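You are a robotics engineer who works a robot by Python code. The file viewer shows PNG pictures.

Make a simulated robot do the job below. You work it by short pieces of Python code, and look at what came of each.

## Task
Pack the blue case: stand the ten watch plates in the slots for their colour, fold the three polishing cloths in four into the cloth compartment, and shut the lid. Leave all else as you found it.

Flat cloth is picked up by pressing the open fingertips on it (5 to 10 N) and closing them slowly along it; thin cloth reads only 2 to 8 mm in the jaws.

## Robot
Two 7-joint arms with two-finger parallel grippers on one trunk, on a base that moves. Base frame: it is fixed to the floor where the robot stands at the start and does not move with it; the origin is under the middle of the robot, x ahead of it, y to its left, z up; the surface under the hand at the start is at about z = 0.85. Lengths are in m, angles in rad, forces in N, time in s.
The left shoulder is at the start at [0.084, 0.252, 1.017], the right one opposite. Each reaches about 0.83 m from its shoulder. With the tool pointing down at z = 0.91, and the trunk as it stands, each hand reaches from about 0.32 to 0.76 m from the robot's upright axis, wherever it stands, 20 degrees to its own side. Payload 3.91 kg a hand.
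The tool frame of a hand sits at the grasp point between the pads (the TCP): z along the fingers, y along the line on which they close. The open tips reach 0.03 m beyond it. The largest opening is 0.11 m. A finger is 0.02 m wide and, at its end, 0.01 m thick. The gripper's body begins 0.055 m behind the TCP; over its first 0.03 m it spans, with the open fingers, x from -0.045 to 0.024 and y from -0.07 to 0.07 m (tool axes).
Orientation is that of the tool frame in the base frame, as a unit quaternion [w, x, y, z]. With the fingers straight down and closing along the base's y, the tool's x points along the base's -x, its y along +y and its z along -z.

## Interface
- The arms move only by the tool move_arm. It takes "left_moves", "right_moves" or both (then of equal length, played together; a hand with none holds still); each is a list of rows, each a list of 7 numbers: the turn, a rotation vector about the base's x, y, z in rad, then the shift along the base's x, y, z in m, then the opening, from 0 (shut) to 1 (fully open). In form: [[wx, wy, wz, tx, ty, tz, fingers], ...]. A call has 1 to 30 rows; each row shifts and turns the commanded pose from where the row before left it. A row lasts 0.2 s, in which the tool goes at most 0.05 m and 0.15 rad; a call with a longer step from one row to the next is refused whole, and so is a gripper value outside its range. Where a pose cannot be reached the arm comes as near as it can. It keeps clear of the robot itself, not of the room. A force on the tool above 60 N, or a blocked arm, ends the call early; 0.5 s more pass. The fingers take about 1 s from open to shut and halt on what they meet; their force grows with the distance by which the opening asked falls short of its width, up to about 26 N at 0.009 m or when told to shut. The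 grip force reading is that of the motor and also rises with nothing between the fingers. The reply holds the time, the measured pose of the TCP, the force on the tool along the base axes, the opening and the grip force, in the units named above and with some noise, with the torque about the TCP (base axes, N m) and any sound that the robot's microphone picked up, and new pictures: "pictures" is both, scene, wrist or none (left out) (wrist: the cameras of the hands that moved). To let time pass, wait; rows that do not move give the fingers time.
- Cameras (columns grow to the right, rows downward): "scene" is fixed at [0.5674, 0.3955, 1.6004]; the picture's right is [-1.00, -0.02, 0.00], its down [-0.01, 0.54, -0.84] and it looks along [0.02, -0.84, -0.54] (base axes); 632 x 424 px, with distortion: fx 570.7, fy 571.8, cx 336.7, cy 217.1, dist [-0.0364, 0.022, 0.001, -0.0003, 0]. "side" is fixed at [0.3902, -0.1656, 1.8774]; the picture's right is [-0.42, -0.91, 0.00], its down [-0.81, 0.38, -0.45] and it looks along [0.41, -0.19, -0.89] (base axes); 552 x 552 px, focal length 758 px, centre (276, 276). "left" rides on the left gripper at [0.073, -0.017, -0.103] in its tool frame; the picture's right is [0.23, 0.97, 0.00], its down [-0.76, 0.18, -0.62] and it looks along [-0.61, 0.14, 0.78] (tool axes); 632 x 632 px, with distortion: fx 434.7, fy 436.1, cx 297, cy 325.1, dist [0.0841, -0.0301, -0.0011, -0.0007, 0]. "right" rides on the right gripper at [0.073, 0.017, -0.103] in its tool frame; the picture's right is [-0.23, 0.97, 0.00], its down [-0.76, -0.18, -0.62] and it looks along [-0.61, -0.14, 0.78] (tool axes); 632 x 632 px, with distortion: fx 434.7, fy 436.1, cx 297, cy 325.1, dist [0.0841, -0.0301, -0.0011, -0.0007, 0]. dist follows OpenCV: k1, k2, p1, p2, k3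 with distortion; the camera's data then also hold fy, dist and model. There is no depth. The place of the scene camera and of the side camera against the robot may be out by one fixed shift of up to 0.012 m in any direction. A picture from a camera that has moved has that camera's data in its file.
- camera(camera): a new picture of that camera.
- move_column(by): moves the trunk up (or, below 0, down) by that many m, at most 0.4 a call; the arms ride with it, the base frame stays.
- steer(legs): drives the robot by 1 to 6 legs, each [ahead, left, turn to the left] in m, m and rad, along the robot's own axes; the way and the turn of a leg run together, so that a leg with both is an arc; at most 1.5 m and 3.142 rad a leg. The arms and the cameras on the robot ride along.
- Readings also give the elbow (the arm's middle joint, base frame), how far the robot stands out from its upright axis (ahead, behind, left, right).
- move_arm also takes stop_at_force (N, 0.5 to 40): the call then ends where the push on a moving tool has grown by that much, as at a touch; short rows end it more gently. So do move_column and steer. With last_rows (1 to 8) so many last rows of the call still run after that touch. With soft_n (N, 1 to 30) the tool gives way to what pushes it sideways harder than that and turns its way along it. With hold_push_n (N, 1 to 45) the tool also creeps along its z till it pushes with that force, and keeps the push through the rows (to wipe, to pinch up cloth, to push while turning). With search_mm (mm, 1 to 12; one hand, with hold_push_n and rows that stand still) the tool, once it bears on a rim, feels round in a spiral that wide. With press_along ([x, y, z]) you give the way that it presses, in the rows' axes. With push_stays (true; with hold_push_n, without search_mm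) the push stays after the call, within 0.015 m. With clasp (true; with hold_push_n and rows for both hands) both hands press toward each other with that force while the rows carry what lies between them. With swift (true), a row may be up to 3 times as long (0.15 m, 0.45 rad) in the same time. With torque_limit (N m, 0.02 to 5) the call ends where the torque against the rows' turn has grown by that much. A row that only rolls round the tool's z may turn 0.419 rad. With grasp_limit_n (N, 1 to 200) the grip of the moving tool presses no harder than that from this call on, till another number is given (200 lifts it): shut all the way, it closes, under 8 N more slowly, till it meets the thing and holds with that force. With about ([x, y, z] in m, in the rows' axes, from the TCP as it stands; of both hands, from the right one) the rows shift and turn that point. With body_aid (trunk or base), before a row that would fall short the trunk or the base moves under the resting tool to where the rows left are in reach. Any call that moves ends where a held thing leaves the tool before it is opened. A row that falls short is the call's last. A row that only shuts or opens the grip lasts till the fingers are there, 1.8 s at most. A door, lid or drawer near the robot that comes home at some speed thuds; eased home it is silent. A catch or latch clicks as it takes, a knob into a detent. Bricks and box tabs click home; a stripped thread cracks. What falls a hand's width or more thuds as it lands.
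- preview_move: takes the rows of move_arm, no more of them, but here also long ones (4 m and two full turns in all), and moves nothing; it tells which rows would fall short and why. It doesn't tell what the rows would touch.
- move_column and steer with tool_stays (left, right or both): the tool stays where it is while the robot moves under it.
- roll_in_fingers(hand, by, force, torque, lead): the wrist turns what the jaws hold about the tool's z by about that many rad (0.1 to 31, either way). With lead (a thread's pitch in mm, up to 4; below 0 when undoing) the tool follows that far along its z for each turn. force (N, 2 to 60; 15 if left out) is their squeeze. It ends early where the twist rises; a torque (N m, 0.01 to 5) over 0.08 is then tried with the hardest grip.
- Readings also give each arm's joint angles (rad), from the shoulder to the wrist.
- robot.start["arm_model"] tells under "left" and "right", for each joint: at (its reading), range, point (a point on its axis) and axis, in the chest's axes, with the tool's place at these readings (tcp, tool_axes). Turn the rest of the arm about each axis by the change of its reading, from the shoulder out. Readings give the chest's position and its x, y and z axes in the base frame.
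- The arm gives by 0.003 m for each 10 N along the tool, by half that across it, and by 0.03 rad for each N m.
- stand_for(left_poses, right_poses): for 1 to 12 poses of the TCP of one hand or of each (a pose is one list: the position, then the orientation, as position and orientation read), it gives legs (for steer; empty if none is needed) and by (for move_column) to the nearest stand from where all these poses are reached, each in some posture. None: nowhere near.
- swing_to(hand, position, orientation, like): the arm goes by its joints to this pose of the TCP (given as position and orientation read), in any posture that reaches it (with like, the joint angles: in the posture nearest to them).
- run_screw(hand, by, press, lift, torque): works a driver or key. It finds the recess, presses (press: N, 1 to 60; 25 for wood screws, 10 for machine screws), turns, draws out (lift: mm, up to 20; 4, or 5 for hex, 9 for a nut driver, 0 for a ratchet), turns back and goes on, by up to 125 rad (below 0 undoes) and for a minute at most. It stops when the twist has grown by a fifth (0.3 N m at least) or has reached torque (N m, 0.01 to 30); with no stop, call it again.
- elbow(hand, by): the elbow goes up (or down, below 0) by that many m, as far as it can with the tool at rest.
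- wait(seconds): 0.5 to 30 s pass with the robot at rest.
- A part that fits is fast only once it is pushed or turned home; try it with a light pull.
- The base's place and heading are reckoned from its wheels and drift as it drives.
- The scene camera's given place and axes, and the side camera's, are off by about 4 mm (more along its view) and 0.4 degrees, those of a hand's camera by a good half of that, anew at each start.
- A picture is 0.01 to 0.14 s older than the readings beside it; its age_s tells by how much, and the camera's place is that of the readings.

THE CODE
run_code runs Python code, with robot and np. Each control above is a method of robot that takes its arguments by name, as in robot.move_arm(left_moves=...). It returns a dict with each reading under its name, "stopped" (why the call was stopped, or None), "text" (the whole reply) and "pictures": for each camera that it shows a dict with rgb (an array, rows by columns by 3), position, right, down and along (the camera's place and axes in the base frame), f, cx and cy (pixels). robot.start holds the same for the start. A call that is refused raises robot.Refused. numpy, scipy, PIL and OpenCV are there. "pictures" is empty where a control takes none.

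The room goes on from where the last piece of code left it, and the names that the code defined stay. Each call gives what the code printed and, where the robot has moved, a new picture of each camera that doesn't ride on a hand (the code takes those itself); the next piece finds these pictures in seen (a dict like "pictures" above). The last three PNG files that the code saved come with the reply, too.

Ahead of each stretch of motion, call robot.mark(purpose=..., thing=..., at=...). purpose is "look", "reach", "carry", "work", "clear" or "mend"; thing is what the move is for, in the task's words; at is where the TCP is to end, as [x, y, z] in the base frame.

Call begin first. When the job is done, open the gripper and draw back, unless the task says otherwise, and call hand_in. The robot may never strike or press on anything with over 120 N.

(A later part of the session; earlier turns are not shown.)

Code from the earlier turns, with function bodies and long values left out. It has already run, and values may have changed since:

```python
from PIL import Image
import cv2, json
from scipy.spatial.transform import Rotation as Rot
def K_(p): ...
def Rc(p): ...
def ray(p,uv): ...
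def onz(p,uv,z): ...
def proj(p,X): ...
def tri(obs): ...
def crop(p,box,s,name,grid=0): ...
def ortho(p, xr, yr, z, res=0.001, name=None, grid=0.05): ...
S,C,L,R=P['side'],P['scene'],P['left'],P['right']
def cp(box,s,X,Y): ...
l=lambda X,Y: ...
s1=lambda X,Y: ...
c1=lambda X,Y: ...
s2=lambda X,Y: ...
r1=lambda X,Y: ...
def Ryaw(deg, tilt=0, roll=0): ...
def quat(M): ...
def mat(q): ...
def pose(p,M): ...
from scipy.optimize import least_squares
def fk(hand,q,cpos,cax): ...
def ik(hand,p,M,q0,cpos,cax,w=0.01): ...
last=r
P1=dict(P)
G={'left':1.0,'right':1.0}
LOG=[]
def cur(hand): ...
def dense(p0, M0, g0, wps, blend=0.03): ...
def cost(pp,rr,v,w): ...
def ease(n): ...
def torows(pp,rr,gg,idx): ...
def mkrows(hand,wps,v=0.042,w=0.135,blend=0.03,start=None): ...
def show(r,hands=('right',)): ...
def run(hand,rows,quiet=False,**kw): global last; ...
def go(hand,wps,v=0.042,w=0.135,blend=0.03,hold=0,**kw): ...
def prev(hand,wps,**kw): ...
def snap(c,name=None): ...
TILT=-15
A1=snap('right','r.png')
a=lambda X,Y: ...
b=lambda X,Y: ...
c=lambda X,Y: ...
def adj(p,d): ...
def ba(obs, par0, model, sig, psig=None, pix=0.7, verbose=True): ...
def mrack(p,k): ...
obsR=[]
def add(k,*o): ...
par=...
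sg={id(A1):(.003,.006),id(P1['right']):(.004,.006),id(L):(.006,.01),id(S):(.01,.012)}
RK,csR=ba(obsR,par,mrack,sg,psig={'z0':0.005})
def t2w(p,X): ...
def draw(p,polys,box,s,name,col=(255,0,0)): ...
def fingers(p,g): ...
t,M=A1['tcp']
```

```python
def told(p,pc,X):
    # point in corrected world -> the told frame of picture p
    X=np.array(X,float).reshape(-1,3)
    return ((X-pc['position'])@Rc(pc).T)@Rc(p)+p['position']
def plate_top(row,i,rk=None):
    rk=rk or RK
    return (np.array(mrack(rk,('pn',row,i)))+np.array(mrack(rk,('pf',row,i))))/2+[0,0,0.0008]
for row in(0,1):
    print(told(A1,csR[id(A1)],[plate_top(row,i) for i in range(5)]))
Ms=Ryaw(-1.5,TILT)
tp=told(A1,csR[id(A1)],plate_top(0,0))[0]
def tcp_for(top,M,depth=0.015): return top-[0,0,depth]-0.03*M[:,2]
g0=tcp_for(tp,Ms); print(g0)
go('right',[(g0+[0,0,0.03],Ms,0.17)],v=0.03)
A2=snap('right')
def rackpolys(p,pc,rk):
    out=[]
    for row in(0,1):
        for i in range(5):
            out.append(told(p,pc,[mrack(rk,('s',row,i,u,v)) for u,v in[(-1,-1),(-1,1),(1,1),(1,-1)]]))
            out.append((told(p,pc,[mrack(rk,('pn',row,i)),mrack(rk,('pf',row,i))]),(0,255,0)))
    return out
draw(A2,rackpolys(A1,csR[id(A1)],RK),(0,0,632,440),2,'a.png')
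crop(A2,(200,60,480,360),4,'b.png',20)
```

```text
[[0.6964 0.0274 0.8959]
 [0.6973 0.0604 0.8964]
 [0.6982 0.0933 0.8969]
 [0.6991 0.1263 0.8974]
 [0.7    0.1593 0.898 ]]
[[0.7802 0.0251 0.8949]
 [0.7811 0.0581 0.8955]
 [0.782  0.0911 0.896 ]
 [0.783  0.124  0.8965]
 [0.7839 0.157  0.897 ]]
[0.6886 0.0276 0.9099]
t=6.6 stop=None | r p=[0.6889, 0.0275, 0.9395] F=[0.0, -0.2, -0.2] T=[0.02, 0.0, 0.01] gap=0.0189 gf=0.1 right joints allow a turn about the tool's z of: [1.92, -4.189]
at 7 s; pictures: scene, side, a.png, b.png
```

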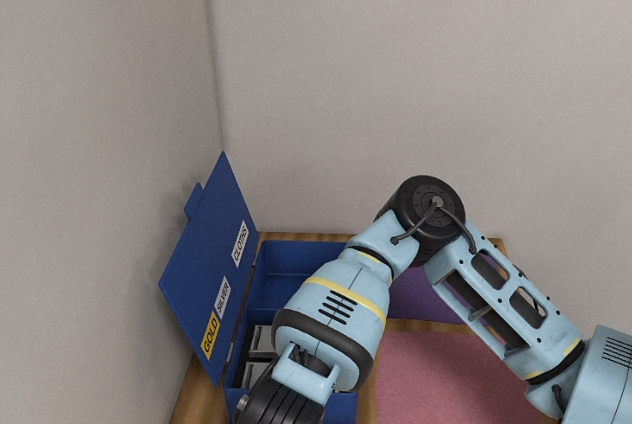

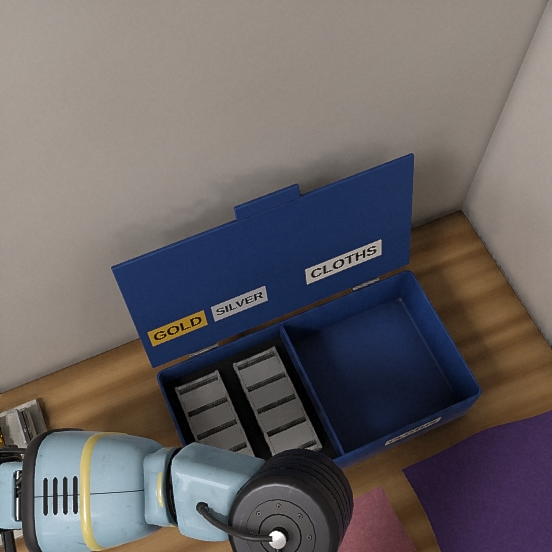

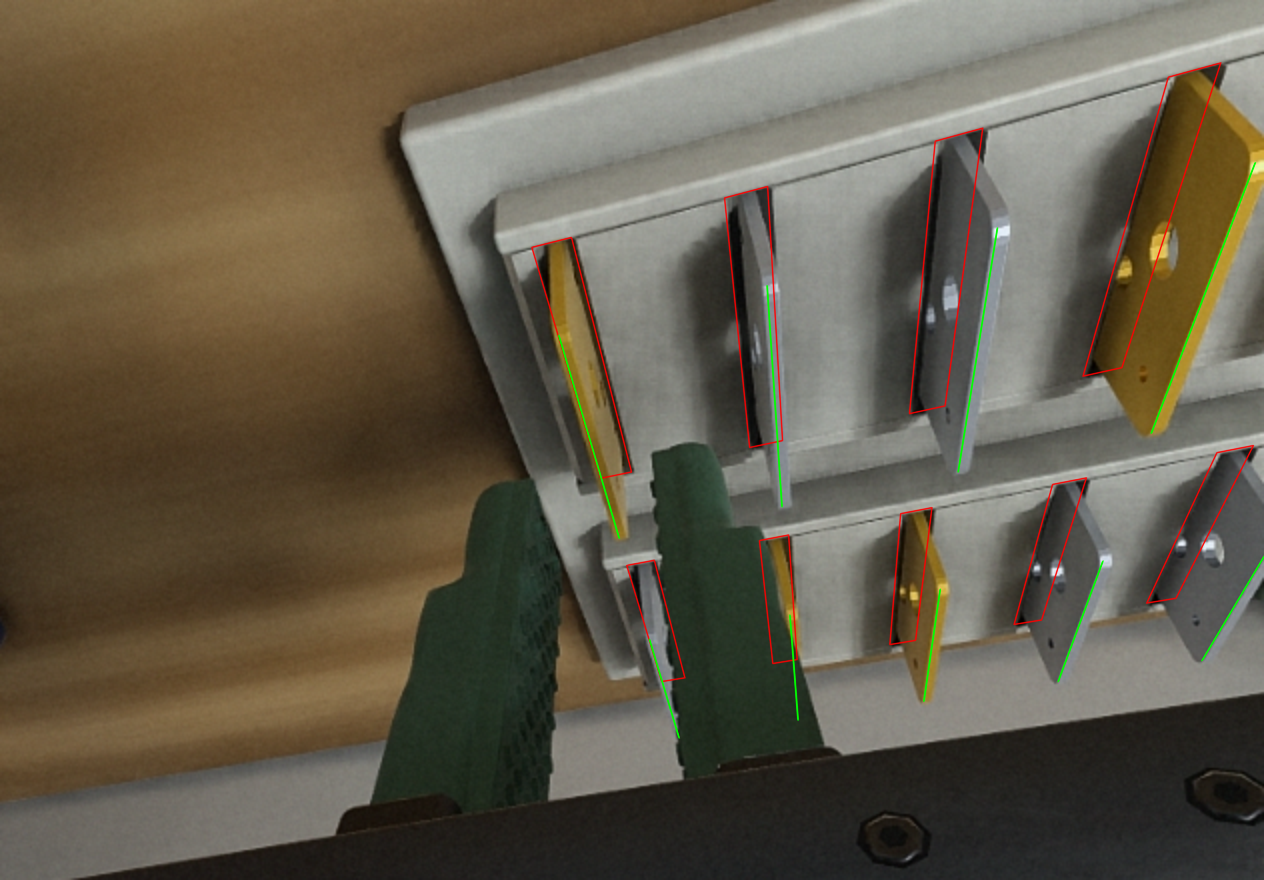

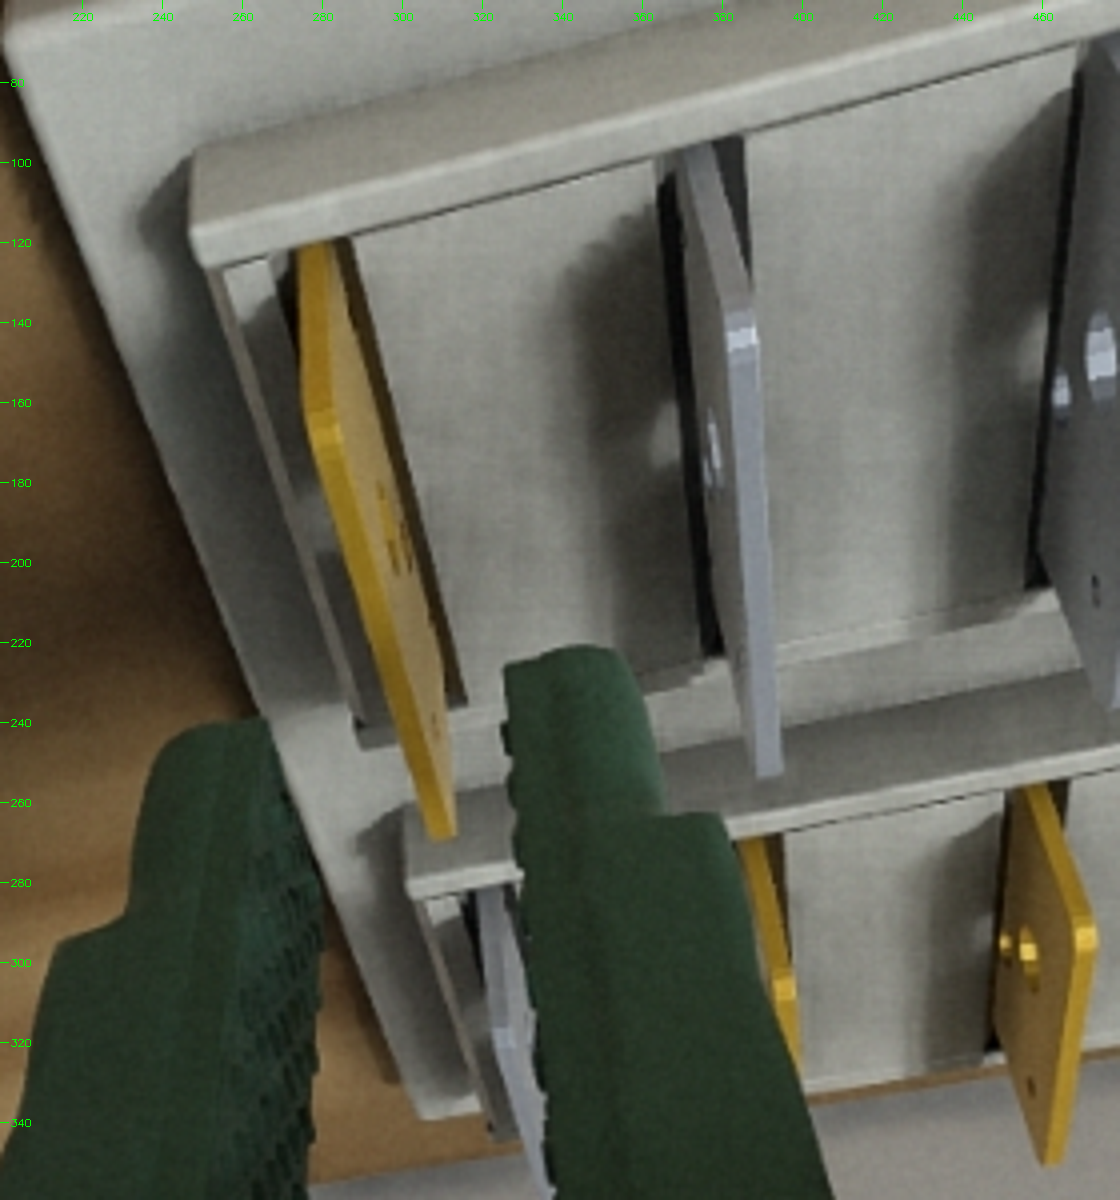

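```python
def intool(p,uv,axis,val):
    t,M=p['tcp']; o=(p['position']-t)@M; v=ray(p,uv)@M
    return o+v*((val-o[axis])/v[:,axis])[:,None]
print(intool(A2,[cp((200,60),4,266,717),cp((200,60),4,503,664)],2,0.03))
print(intool(A1,[cp((170,30),4,152,885),cp((370,0),4,76,850)],2,0.03))
FY=intool(A2,[cp((200,60),4,266,717),cp((200,60),4,503,664)],2,0.03)[:,1].mean()
print(FY)
g0=tcp_for(tp+[0,0.0003,0],Ms)-FY*Ms[:,1]
go('right',[(g0,Ms,0.17)],v=0.015)
A3=snap('right')
run('right',[[0,0,0,0,0,0,0]],grasp_limit_n=200)
A4=snap('right')
draw(A3,rackpolys(A1,csR[id(A1)],RK),(150,60,480,400),3,'a.png')
crop(A4,(150,60,480,400),3,'b.png',20)
```

```text
[[ 0.0082 -0.0091  0.03  ]
 [ 0.0084  0.0112  0.03  ]]
[[ 0.008  -0.0296  0.03  ]
 [ 0.008   0.032   0.03  ]]
0.0010350502805328565
t=7.6 stop=None | r p=[0.6877, 0.0271, 0.9111] F=[0.0, -0.3, 0.0] T=[0.02, -0.01, 0.02] gap=0.0189 gf=0.1 right joints allow a turn about the tool's z of: [1.92, -4.189]
t=8.6 stop=None | r p=[0.6883, 0.0275, 0.9109] F=[0.1, -0.2, 0.0] T=[0.06, 0.02, 0.02] gap=0.0013 gf=26.0 right joints allow a turn about the tool's z of: [1.92, -4.189]
at 9 s; pictures: scene, side, a.png, b.png
```

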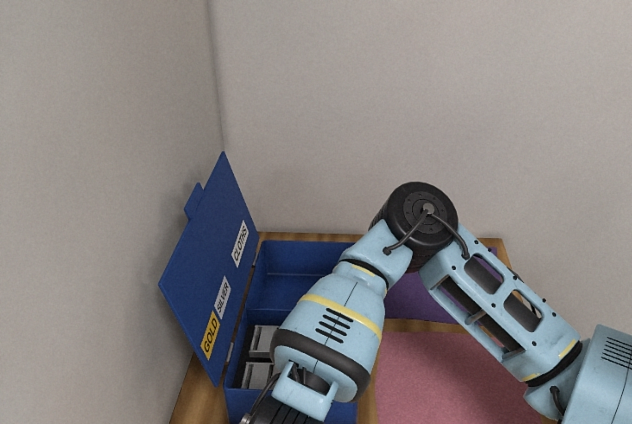

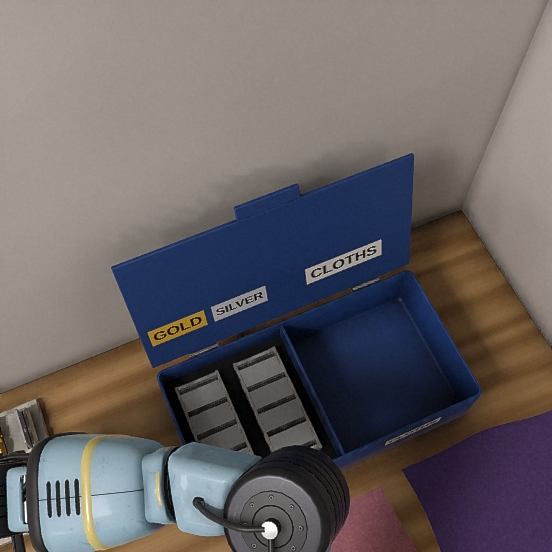

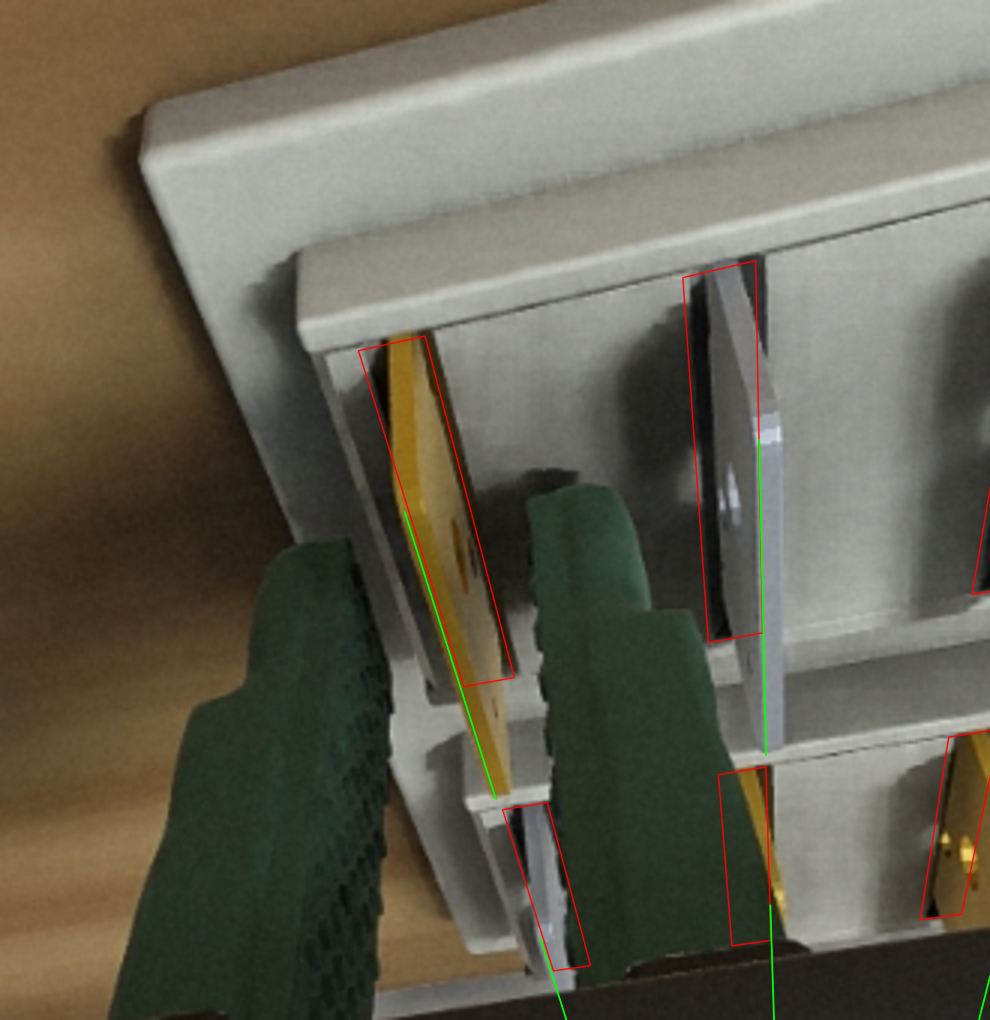

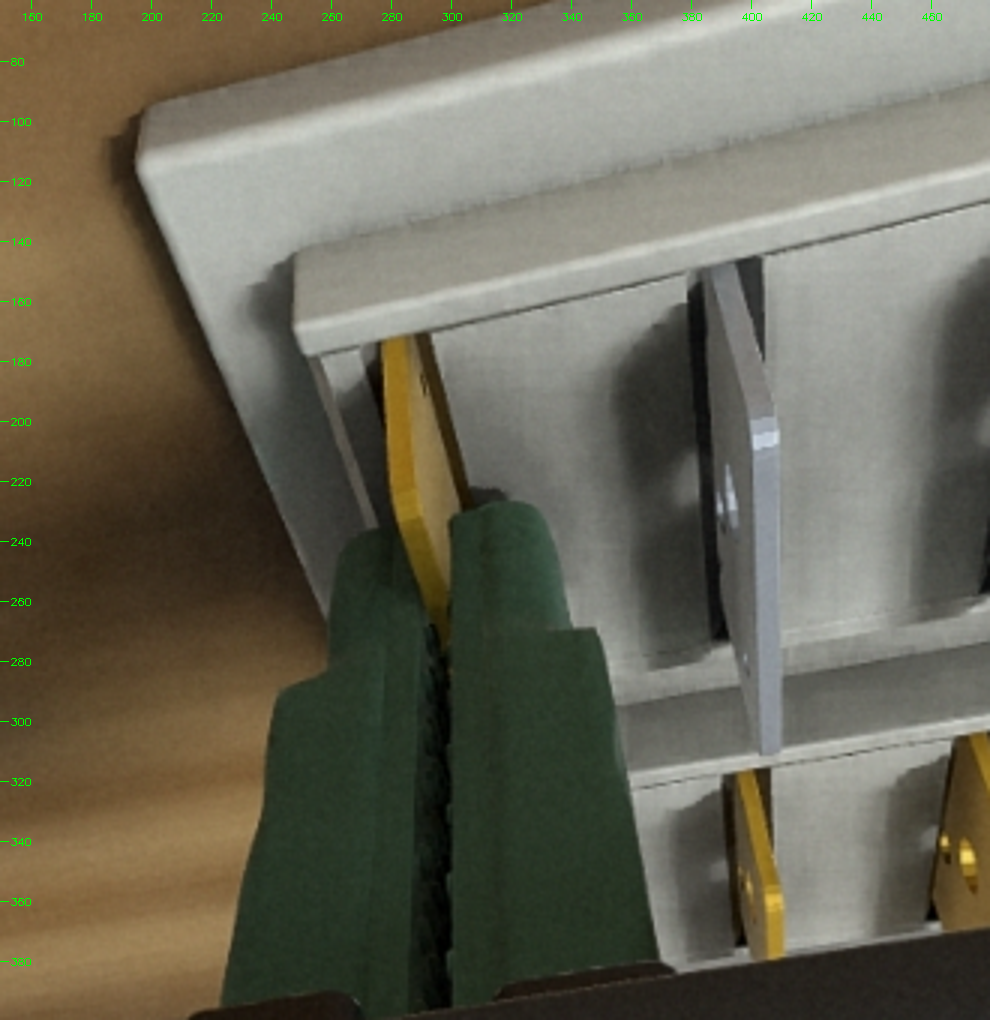

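```python
CMD={'right':(np.array([0.6884,0.0272,0.9110]),cur('right')[1]),'left':cur('left')}
print(Rot.from_matrix(cur('right')[1]@Ms.T).as_rotvec())
def applyrows(hand,rows):
    p,M=CMD[hand]; p=p.copy()
    for r_ in rows:
        M=Rot.from_rotvec(r_[:3]).as_matrix()@M; p=p+np.array(r_[3:6])
    CMD[hand]=(p,M)
def run(hand,rows,quiet=False,**kw):
    global last
    for i in range(0,len(rows),30):
        r=robot.move_arm(**{hand+'_moves':rows[i:i+30]},**kw); last=r; G[hand]=rows[i:i+30][-1][6]; LOG.append(r)
        applyrows(hand,rows[i:i+30])
        if r['stopped'] or 'hold_push_n' in kw or 'soft_n' in kw or np.linalg.norm(CMD[hand][0]-cur(hand)[0])>0.004:
            if not r['stopped']: print('resync',CMD[hand][0]-cur(hand)[0])
            CMD[hand]=cur(hand)
        if r['stopped']: break
    if not quiet or r['stopped']: show(r,(hand,))
    return r
def go(hand,wps,v=0.042,w=0.135,blend=0.03,hold=0,**kw):
    rows=mkrows(hand,wps,v,w,blend,start=CMD[hand])
    rows+= [[0,0,0,0,0,0,rows[-1][6]]]*hold
    return run(hand,rows,**kw)
def show(r,hands=('right',)):
    s='t=%.1f stop=%s'%(r['time'],r['stopped'])
    for h in hands:
        s+=' | %s p=%s F=%s T=%s gap=%.4f gf=%.1f'%(h[0],r[h+'_position'],r[h+'_contact_force'],r[h+'_wrist_torque'],r[h+'_finger_gap'],r[h+'_grip_force'])
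    ex=[l_ for l_ in r['text'].split('\n') if 'joints allow' not in l_ and not any(l_.startswith(k) for k in ('time','left_','right_','trunk','robot x','stands','chest'))]
    print(s,*ex)
GRASP0=CMD['right'][0].copy()
Md=Ryaw(88.5,TILT)
robot.mark(purpose='carry',thing='gold watch plate',at=[0.59,-0.21,0.955])
p=GRASP0
go('right',[(p+[0,0,0.06],Ms,0),((0.645,-0.075,1.02),Ryaw(45,TILT),0),((0.605,-0.215,1.005),Md,0)])
print(last['right_joint angles'],last['right_elbow'],Rot.from_matrix(cur('right')[1]@Md.T).as_rotvec())
B1=snap('right','r.png')
```

```text
[ 0.0006 -0.0011  0.0061]
t=11.8 stop=None | r p=[0.6046, -0.2157, 1.0048] F=[-0.1, 0.0, -0.3] T=[-0.01, -0.02, 0.0] gap=0.0013 gf=25.6
[1.977, 2.456, -1.044, 1.841, 2.068, -1.763, -0.984] [0.336, -0.377, 1.08] [-0.0009 -0.0047 -0.003 ]
at 12 s; pictures: scene, side, r.png
```

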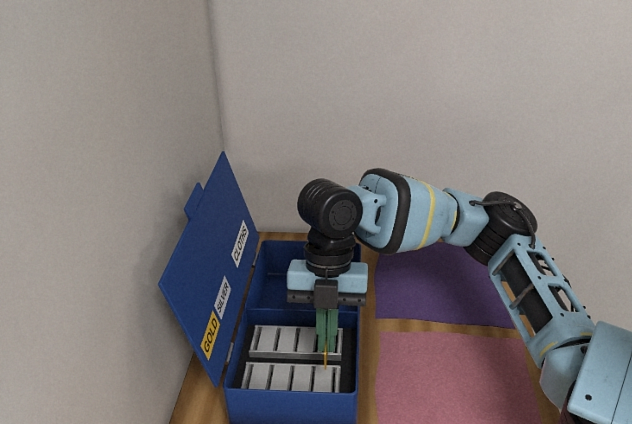

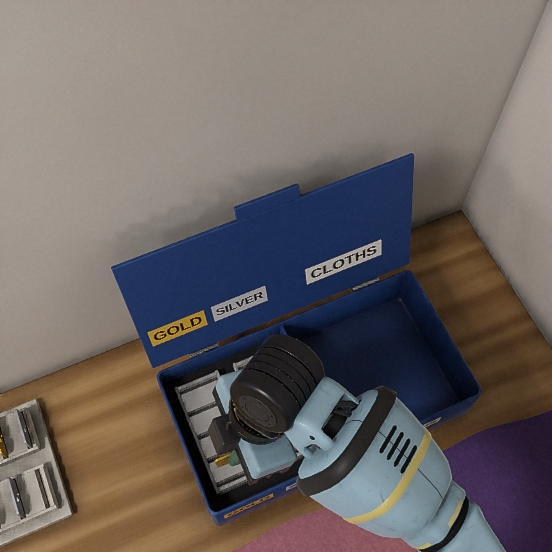

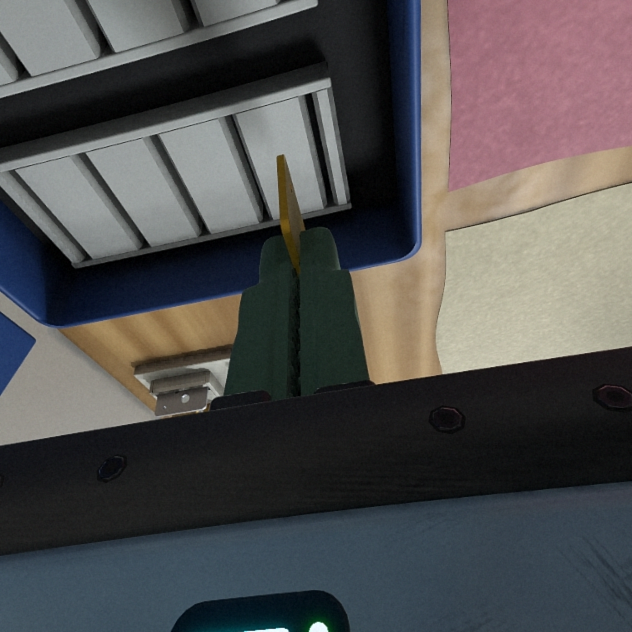

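```python
crop(B1,(0,0,220,290),4,'a.png',20)
crop(B1,(170,0,440,290),4,'b.png',20)
SB1=seen['scene']
crop(SB1,(200,170,400,424),5,'c.png',10)
```

```text
at 12 s; pictures: a.png, b.png, c.png
```

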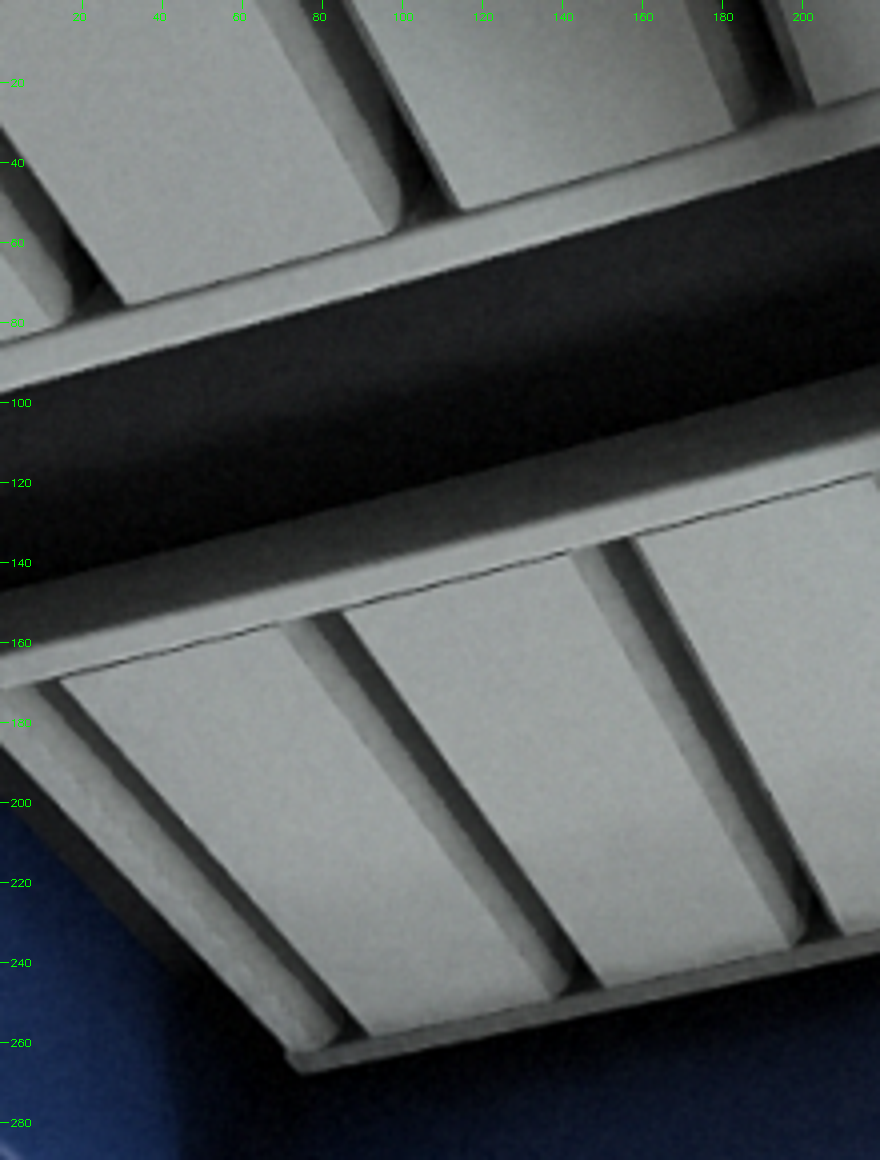

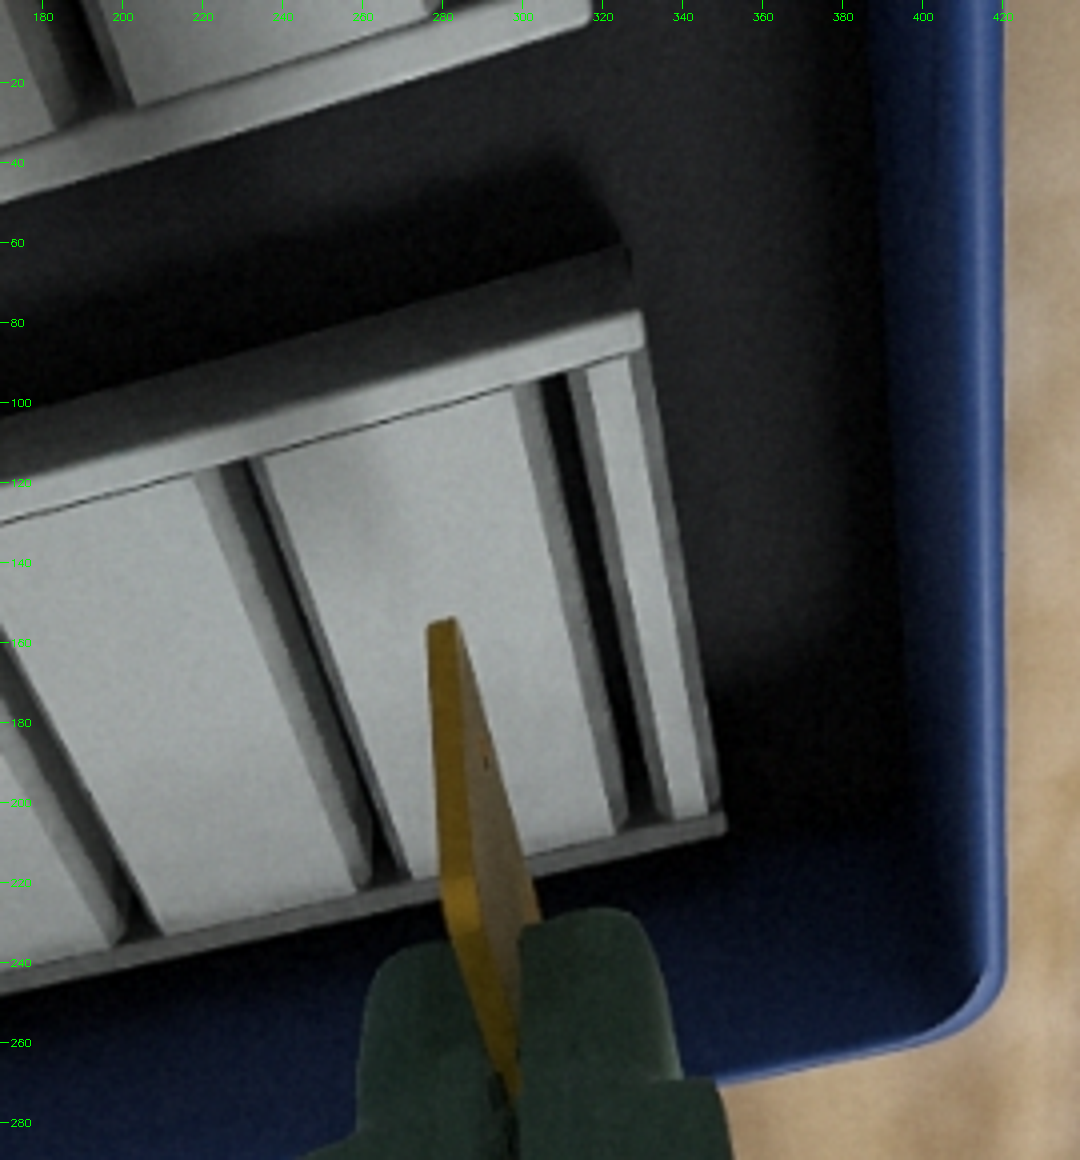

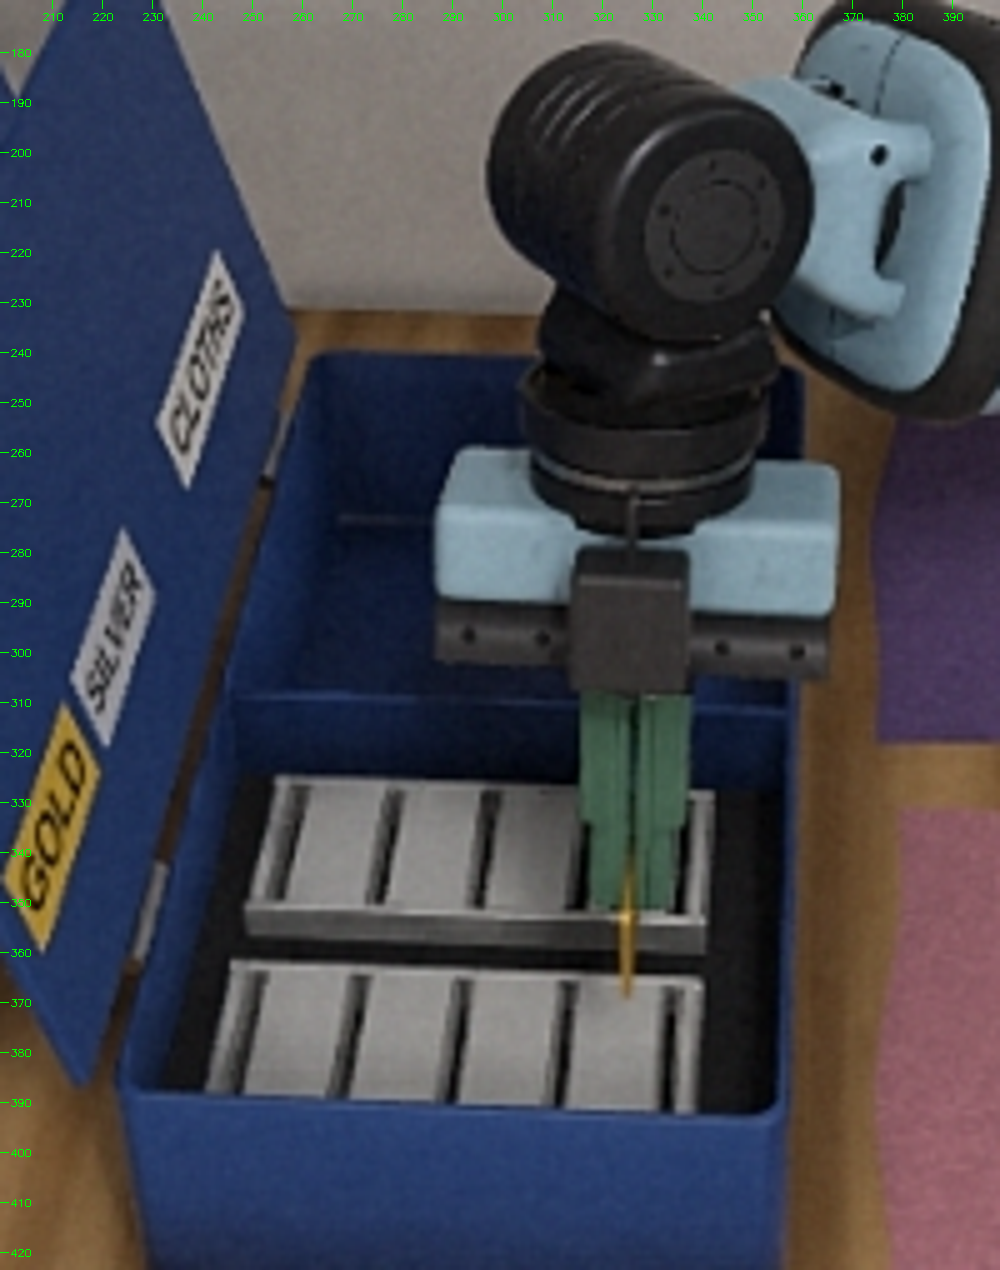

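```python
a=lambda X,Y:(B1,cp((0,0),4,X,Y))
b=lambda X,Y:(B1,cp((170,0),4,X,Y))
def mcase(p,k):
    t,col,i=k[:3]   # col 0 gold, 1 silver ; i 0 nearest
    u=i*p['pitch']; v=-col*p['dr']
    if t=='s': u+=k[3]*p['sw']; v+=k[4]*p['sl']; z=p['zc']
    if t=='c': u=2*p['pitch']+k[3]*p['cw']; v+=k[4]*p['cl']; z=p['zc']
    if t=='cf': u=2*p['pitch']+k[3]*p['cw']; v+=k[4]*p['cl']; z=p['zb']
    if t=='X': return [p[col+'x'],p[col+'y'],p[col+'z']]
    if t=='L': u=p['lu%d'%col]; v=p['lv%d'%i]; z=p['lz%d'%col]
    if t=='B': u=p['bu%d'%col]; v=p['bv%d'%i]; z=p['bz']
    cs_,sn=np.cos(p['yaw']),np.sin(p['yaw'])
    return [p['x']+cs_*u-sn*v,p['y']+sn*u+cs_*v,z]
obsC=[]
def add(k,*o):
    for x in o: obsC.append((k,x))
# gold: (u sign: -1 toward robot ; v sign: -1 = right(-y))
add(('s',0,0,-1,-1),b(585,368));add(('s',0,0,1,-1),b(511,386));add(('s',0,0,-1,1),b(672,820));add(('s',0,0,1,1),b(614,833))
add(('s',0,1,-1,-1),b(261,456));add(('s',0,1,1,-1),b(190,474));add(('s',0,1,-1,1),b(413,878));add(('s',0,1,1,1),b(357,891))
add(('s',0,2,-1,-1),a(638,536));add(('s',0,2,1,-1),a(569,553));add(('s',0,2,-1,1),a(845,934));add(('s',0,2,1,1),a(789,946))
add(('s',0,3,-1,-1),a(344,610));add(('s',0,3,1,-1),a(277,626));add(('s',0,3,-1,1),a(607,987));add(('s',0,3,1,1),a(551,1000))
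add(('s',0,4,-1,-1),a(60,681));add(('s',0,4,-1,1),a(372,1037))
add(('s',1,1,-1,1),a(818,106));add(('s',1,1,1,1),a(735,131));add(('s',1,2,-1,1),a(467,210));add(('s',1,2,1,1),a(387,234));add(('s',1,3,-1,1),a(129,305));add(('s',1,3,1,1),a(53,327))
add(('c',0,0,-1,-1),b(641,310),c1(880,460),s2(560,795),r1(648,277));add(('cf',0,0,-1,-1),b(628,243));add(('c',0,0,-1,1),b(727,830),s2(336,884));add(('c',0,0,1,1),a(298,1074),s2(126,364))
add(('c',0,0,1,-1),c1(218,434),s2(338,276))
add(('c',1,0,1,-1),c1(280,176),s2(622,157));add(('c',1,0,-1,-1),c1(895,198),s2(860,658),r1(168,350));add(('c',1,0,-1,1),c1(884,377),s2(641,755),r1(516,296),b(592,24));add(('c',1,0,1,1),c1(238,355),s2(416,242))
add(('L',0,0),(S,(152,367)),(C,cp((140,130),4,306,1028)),(B1,(35,341)));add(('L',0,1),(S,(409.5,263.5)),(C,cp((140,130),4,478,430)))
add(('L',1,0),(S,(111.5,267)),(C,(158.5,284)));add(('L',1,1),(S,(413,153.5)),(C,(222.5,151.5)))
add(('B',0,0),(S,(212,515)),(C,(358,394)),(B1,(423,257)));add(('B',1,0),(S,(155,372)),(C,(223,389)));add(('B',0,1),(S,(482,393)),(C,(361,242)),(R,(191,356)));add(('B',1,1),(S,(412,269)),(C,(261,240)))
par=dict(x=.59,y=-.207,yaw=-.026,dr=.083,pitch=.033,sl=.027,sw=.0035,zc=.917,cl=.03,cw=.075,zb=.903,lu0=.168,lz0=.948,lu1=.22,lz1=1.137,lv0=.048,lv1=-.33,bu0=-.035,bu1=.165,bv0=.048,bv1=-.33,bz=.94)
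sg={id(B1):(.0001,.0001),id(R):(.006,.015),id(C):(.01,.015),id(S):(.01,.015)}
CK,csC=ba(obsC,par,mcase,sg,psig={'pitch':0.0001})
print('plate in hand A4 (told):',intool(B1,[b(441,621),b(457,885)],1,FY))
t,M=A4['tcp']
o=(B1['position']-B1['tcp'][0])@B1['tcp'][1]
print(onz(B1,[b(541,379)[1],b(567,373)[1],b(628,815)[1],b(653,812)[1]],CK['zc']-0.002))
```

```text
{'x': (0.5933, 0.0002), 'y': (-0.2002, 0.0004), 'yaw': (-0.0152, 0.001), 'dr': (0.0842, 0.0003), 'pitch': (0.0329, 0.0001), 'sl': (0.0271, 0.0001), 'sw': (0.0038, 0.0001), 'zc': (0.9106, 0.0006), 'cl': (0.0307, 0.0002), 'cw': (0.0756, 0.0003), 'zb': (0.897, 0.0009), 'lu0': (0.1679, 0.0008), 'lz0': (0.9411, 0.0008), 'lu1': (0.2212, 0.0015), 'lz1': (1.1317, 0.0015), 'lv0': (0.0481, 0.0006), 'lv1': (-0.3342, 0.0017), 'bu0': (-0.0384, 0.0004), 'bu1': (0.1604, 0.0009), 'bv0': (0.0472, 0.0006), 'bv1': (-0.3315, 0.0017), 'bz': (0.9374, 0.0008)}
[ 0.5849 -0.3123  1.085 ] corr [ 0. -0. -0. -0.  0. -0.] rms 0.31 max 0.7 ('s', 0, 0, 1, -1)
[0.5674 0.3955 1.6004] corr [ 0.0026  0.0078 -0.0012  0.0001  0.0009  0.0071] rms 0.47 max 1.1 ('B', 1, 1)
[ 0.3902 -0.1656  1.8774] corr [-0.0079  0.0062  0.0063  0.0002 -0.0011  0.0061] rms 0.61 max 2.2 ('B', 1, 1)
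[ 0.2658 -0.3455  1.2855] corr [-0.0052  0.001   0.0034 -0.0083  0.0043  0.004 ] rms 0.33 max 0.7 ('c', 1, 0, -1, -1)
Traceback (most recent call last):
  File "code18", line 34, in <module>
    print('plate in hand A4 (told):',intool(B1,[b(441,621),b(457,885)],1,FY))
                                     ~~~~~~^^^^^^^^^^^^^^^^^^^^^^^^^^^^^^^^^
  File "code15", line 3, in intool
    t,M=p['tcp']; o=(p['position']-t)@M; v=ray(p,uv)@M
                                           ~~~^^^^^^
  File "code2", line 8, in ray
    n=cv2.undistortPointsIter(np.array(uv,float).reshape(-1,1,2),K,d,None,None,(cv2.TERM_CRITERIA_COUNT|cv2.TERM_CRITERIA_EPS,50,1e-9)).reshape(-1,2)
                              ~~~~~~~~^^^^^^^^^^
ValueError: setting an array element with a sequence. The requested array has an inhomogeneous shape after 2 dimensions. The detected shape was (2, 2) + inhomogeneous part.
at 12 s; pictures: none, as the robot has not moved
```

```python
print(onz(B1,[b(541,379)[1],b(567,373)[1],b(628,815)[1],b(653,812)[1]],CK['zc']-0.002))
print('gripper half width', [ (onz(csC[id(C)],[cp((200,170),5,X,Y)],1.005+0.053+0.006)) for X,Y in [(436,660),(828,678)]])
def slot(col,i,ck=None):
    ck=ck or CK
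    return np.mean([mcase(ck,('s',col,i,u,v)) for u in(-1,1) for v in(-1,1)],0)
def slotpolys(ck,off=np.zeros(3)):
    return [np.array([mcase(ck,('s',col,i,u,v)) for u,v in[(-1,-1),(-1,1),(1,1),(1,-1)]])+off for col in(0,1) for i in range(5)]
# source slot (top centre) in the tool frame at the grasp
t,M=A4['tcp']
src=tp+[0,0.0007,-0.0225]
SL=(src-t)@M; print('slot in tool',SL)
Md=Ryaw(90+np.degrees(CK['yaw']),TILT)
tgt=slot(0,0)-Md@SL; print(tgt)
go('right',[(tgt+[0,0,0.04],Md,0),(tgt+[0,0,0.020],Md,0)],v=0.02,hold=1)
B2=snap('right')
def platepoly(p,SL,M_=None):
    t,M=p['tcp']; up=Ms.T@[0,0,1.]; al=Ms.T@Ryaw(-1.5)[:,0]*-1
    return t2w(p,[SL+al*u+up*z for u,z in[(-.025,-.014),(.025,-.014),(.025,.0225),(-.025,.0225)]])
draw(B2,slotpolys(CK)+[(platepoly(B2,SL),(0,255,0))],(100,60,430,360),3,'a.png')
crop(B2,(230,100,350,280),6,'b.png',10)
crop(seen['scene'],(260,300,380,400),8,'c.png',10)
```

```text
[[ 0.5937 -0.2264  0.9086]
 [ 0.5911 -0.2262  0.9086]
 [ 0.5953 -0.1736  0.9086]
 [ 0.5922 -0.1731  0.9086]]
gripper half width [array([[ 0.6586, -0.2048,  1.064 ]]), array([[ 0.5484, -0.2007,  1.064 ]])]
slot in tool [0.0019 0.0007 0.0383]
[ 0.5939 -0.2082  0.948 ]
t=13.0 stop=None | r p=[0.5938, -0.2086, 0.9676] F=[-0.1, -0.2, -0.3] T=[0.02, -0.01, 0.0] gap=0.0013 gf=26.2
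at 13 s; pictures: scene, side, a.png, b.png, c.png
```

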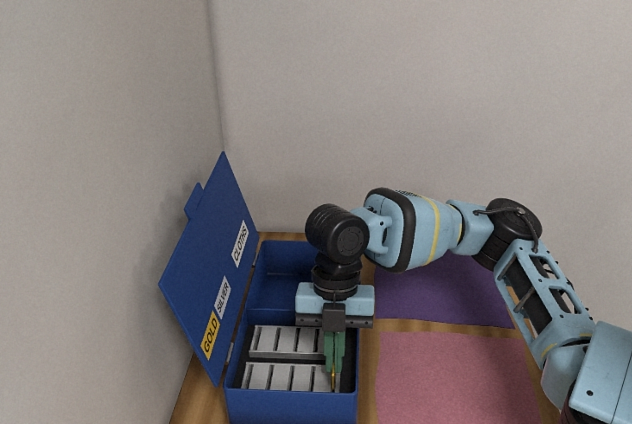

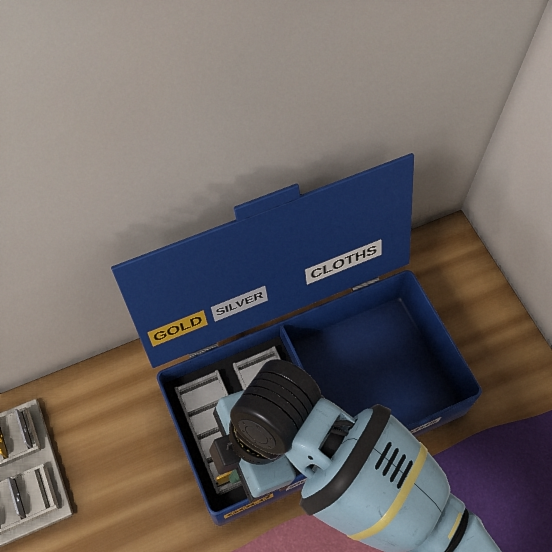

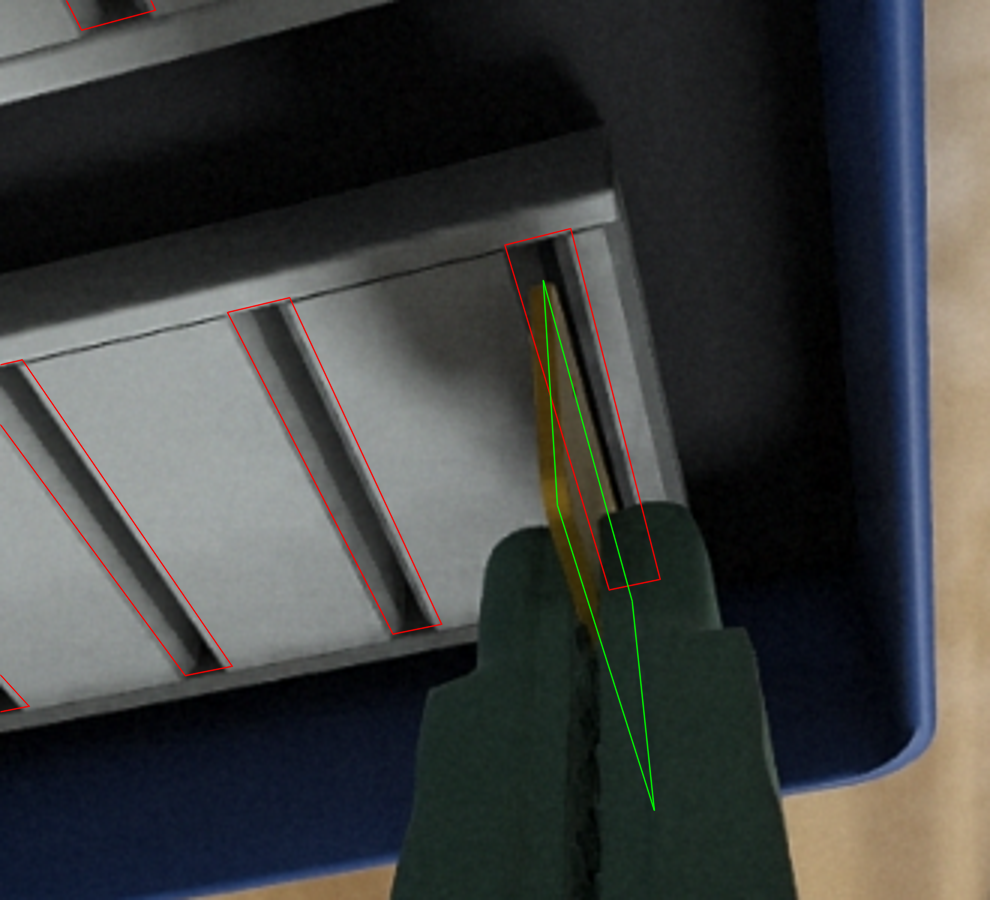

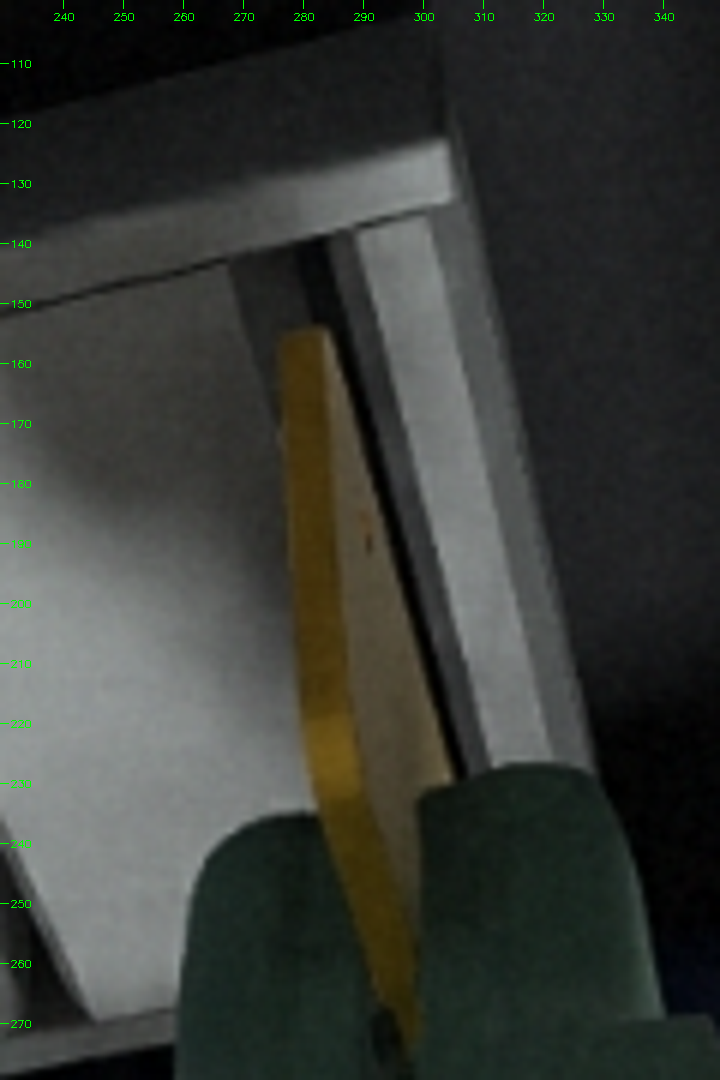

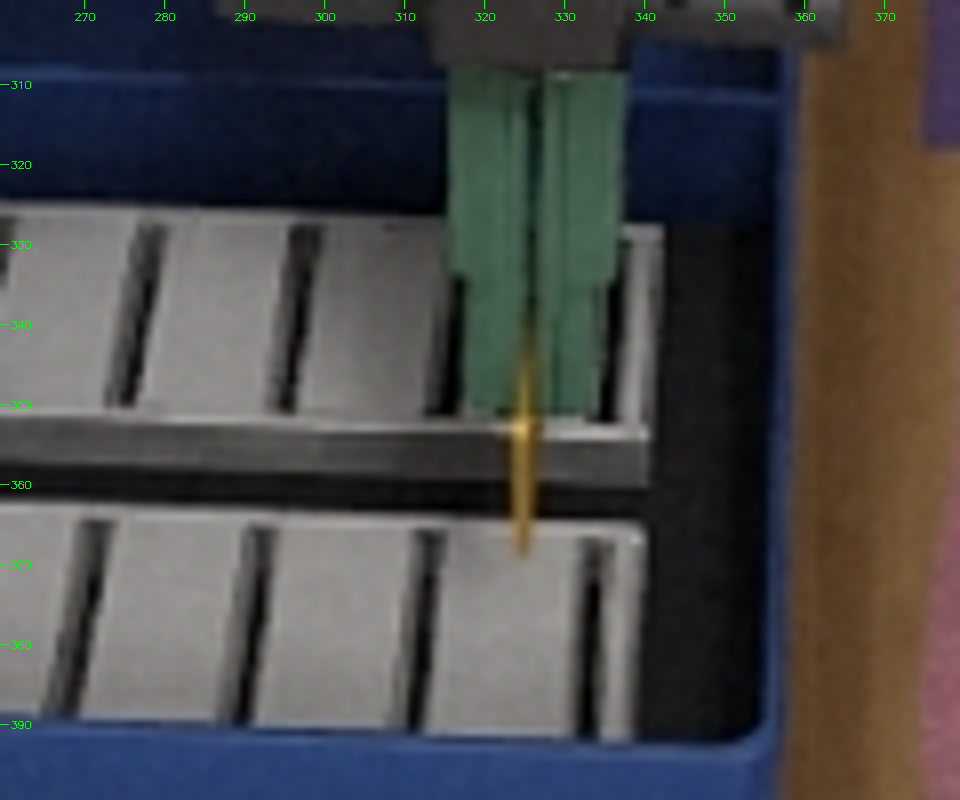

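```python
r=go('right',[(tgt+[0,0,0.0005],Md,0)],v=0.005,stop_at_force=4,hold=1)
B3=snap('right')
draw(B3,slotpolys(CK)+[(platepoly(B3,SL),(0,255,0))],(100,60,430,360),3,'a.png')
crop(B3,(230,100,350,280),6,'b.png',10)
```

```text
t=14.8 stop=stopped in row 6 (right hand): the force on the tool changed by as much as was asked; the commanded pose now lies on the row's line, as far along as the tool got | r p=[0.5942, -0.2083, 0.9489] F=[0.2, 0.5, 0.1] T=[0.07, 0.0, 0.0] gap=0.0013 gf=26.7 stopped in row 6 (right hand): the force on the tool changed by as much as was asked; the commanded pose now lies on the row's line, as far along as the tool got
at 15 s; pictures: scene, side, a.png, b.png
```

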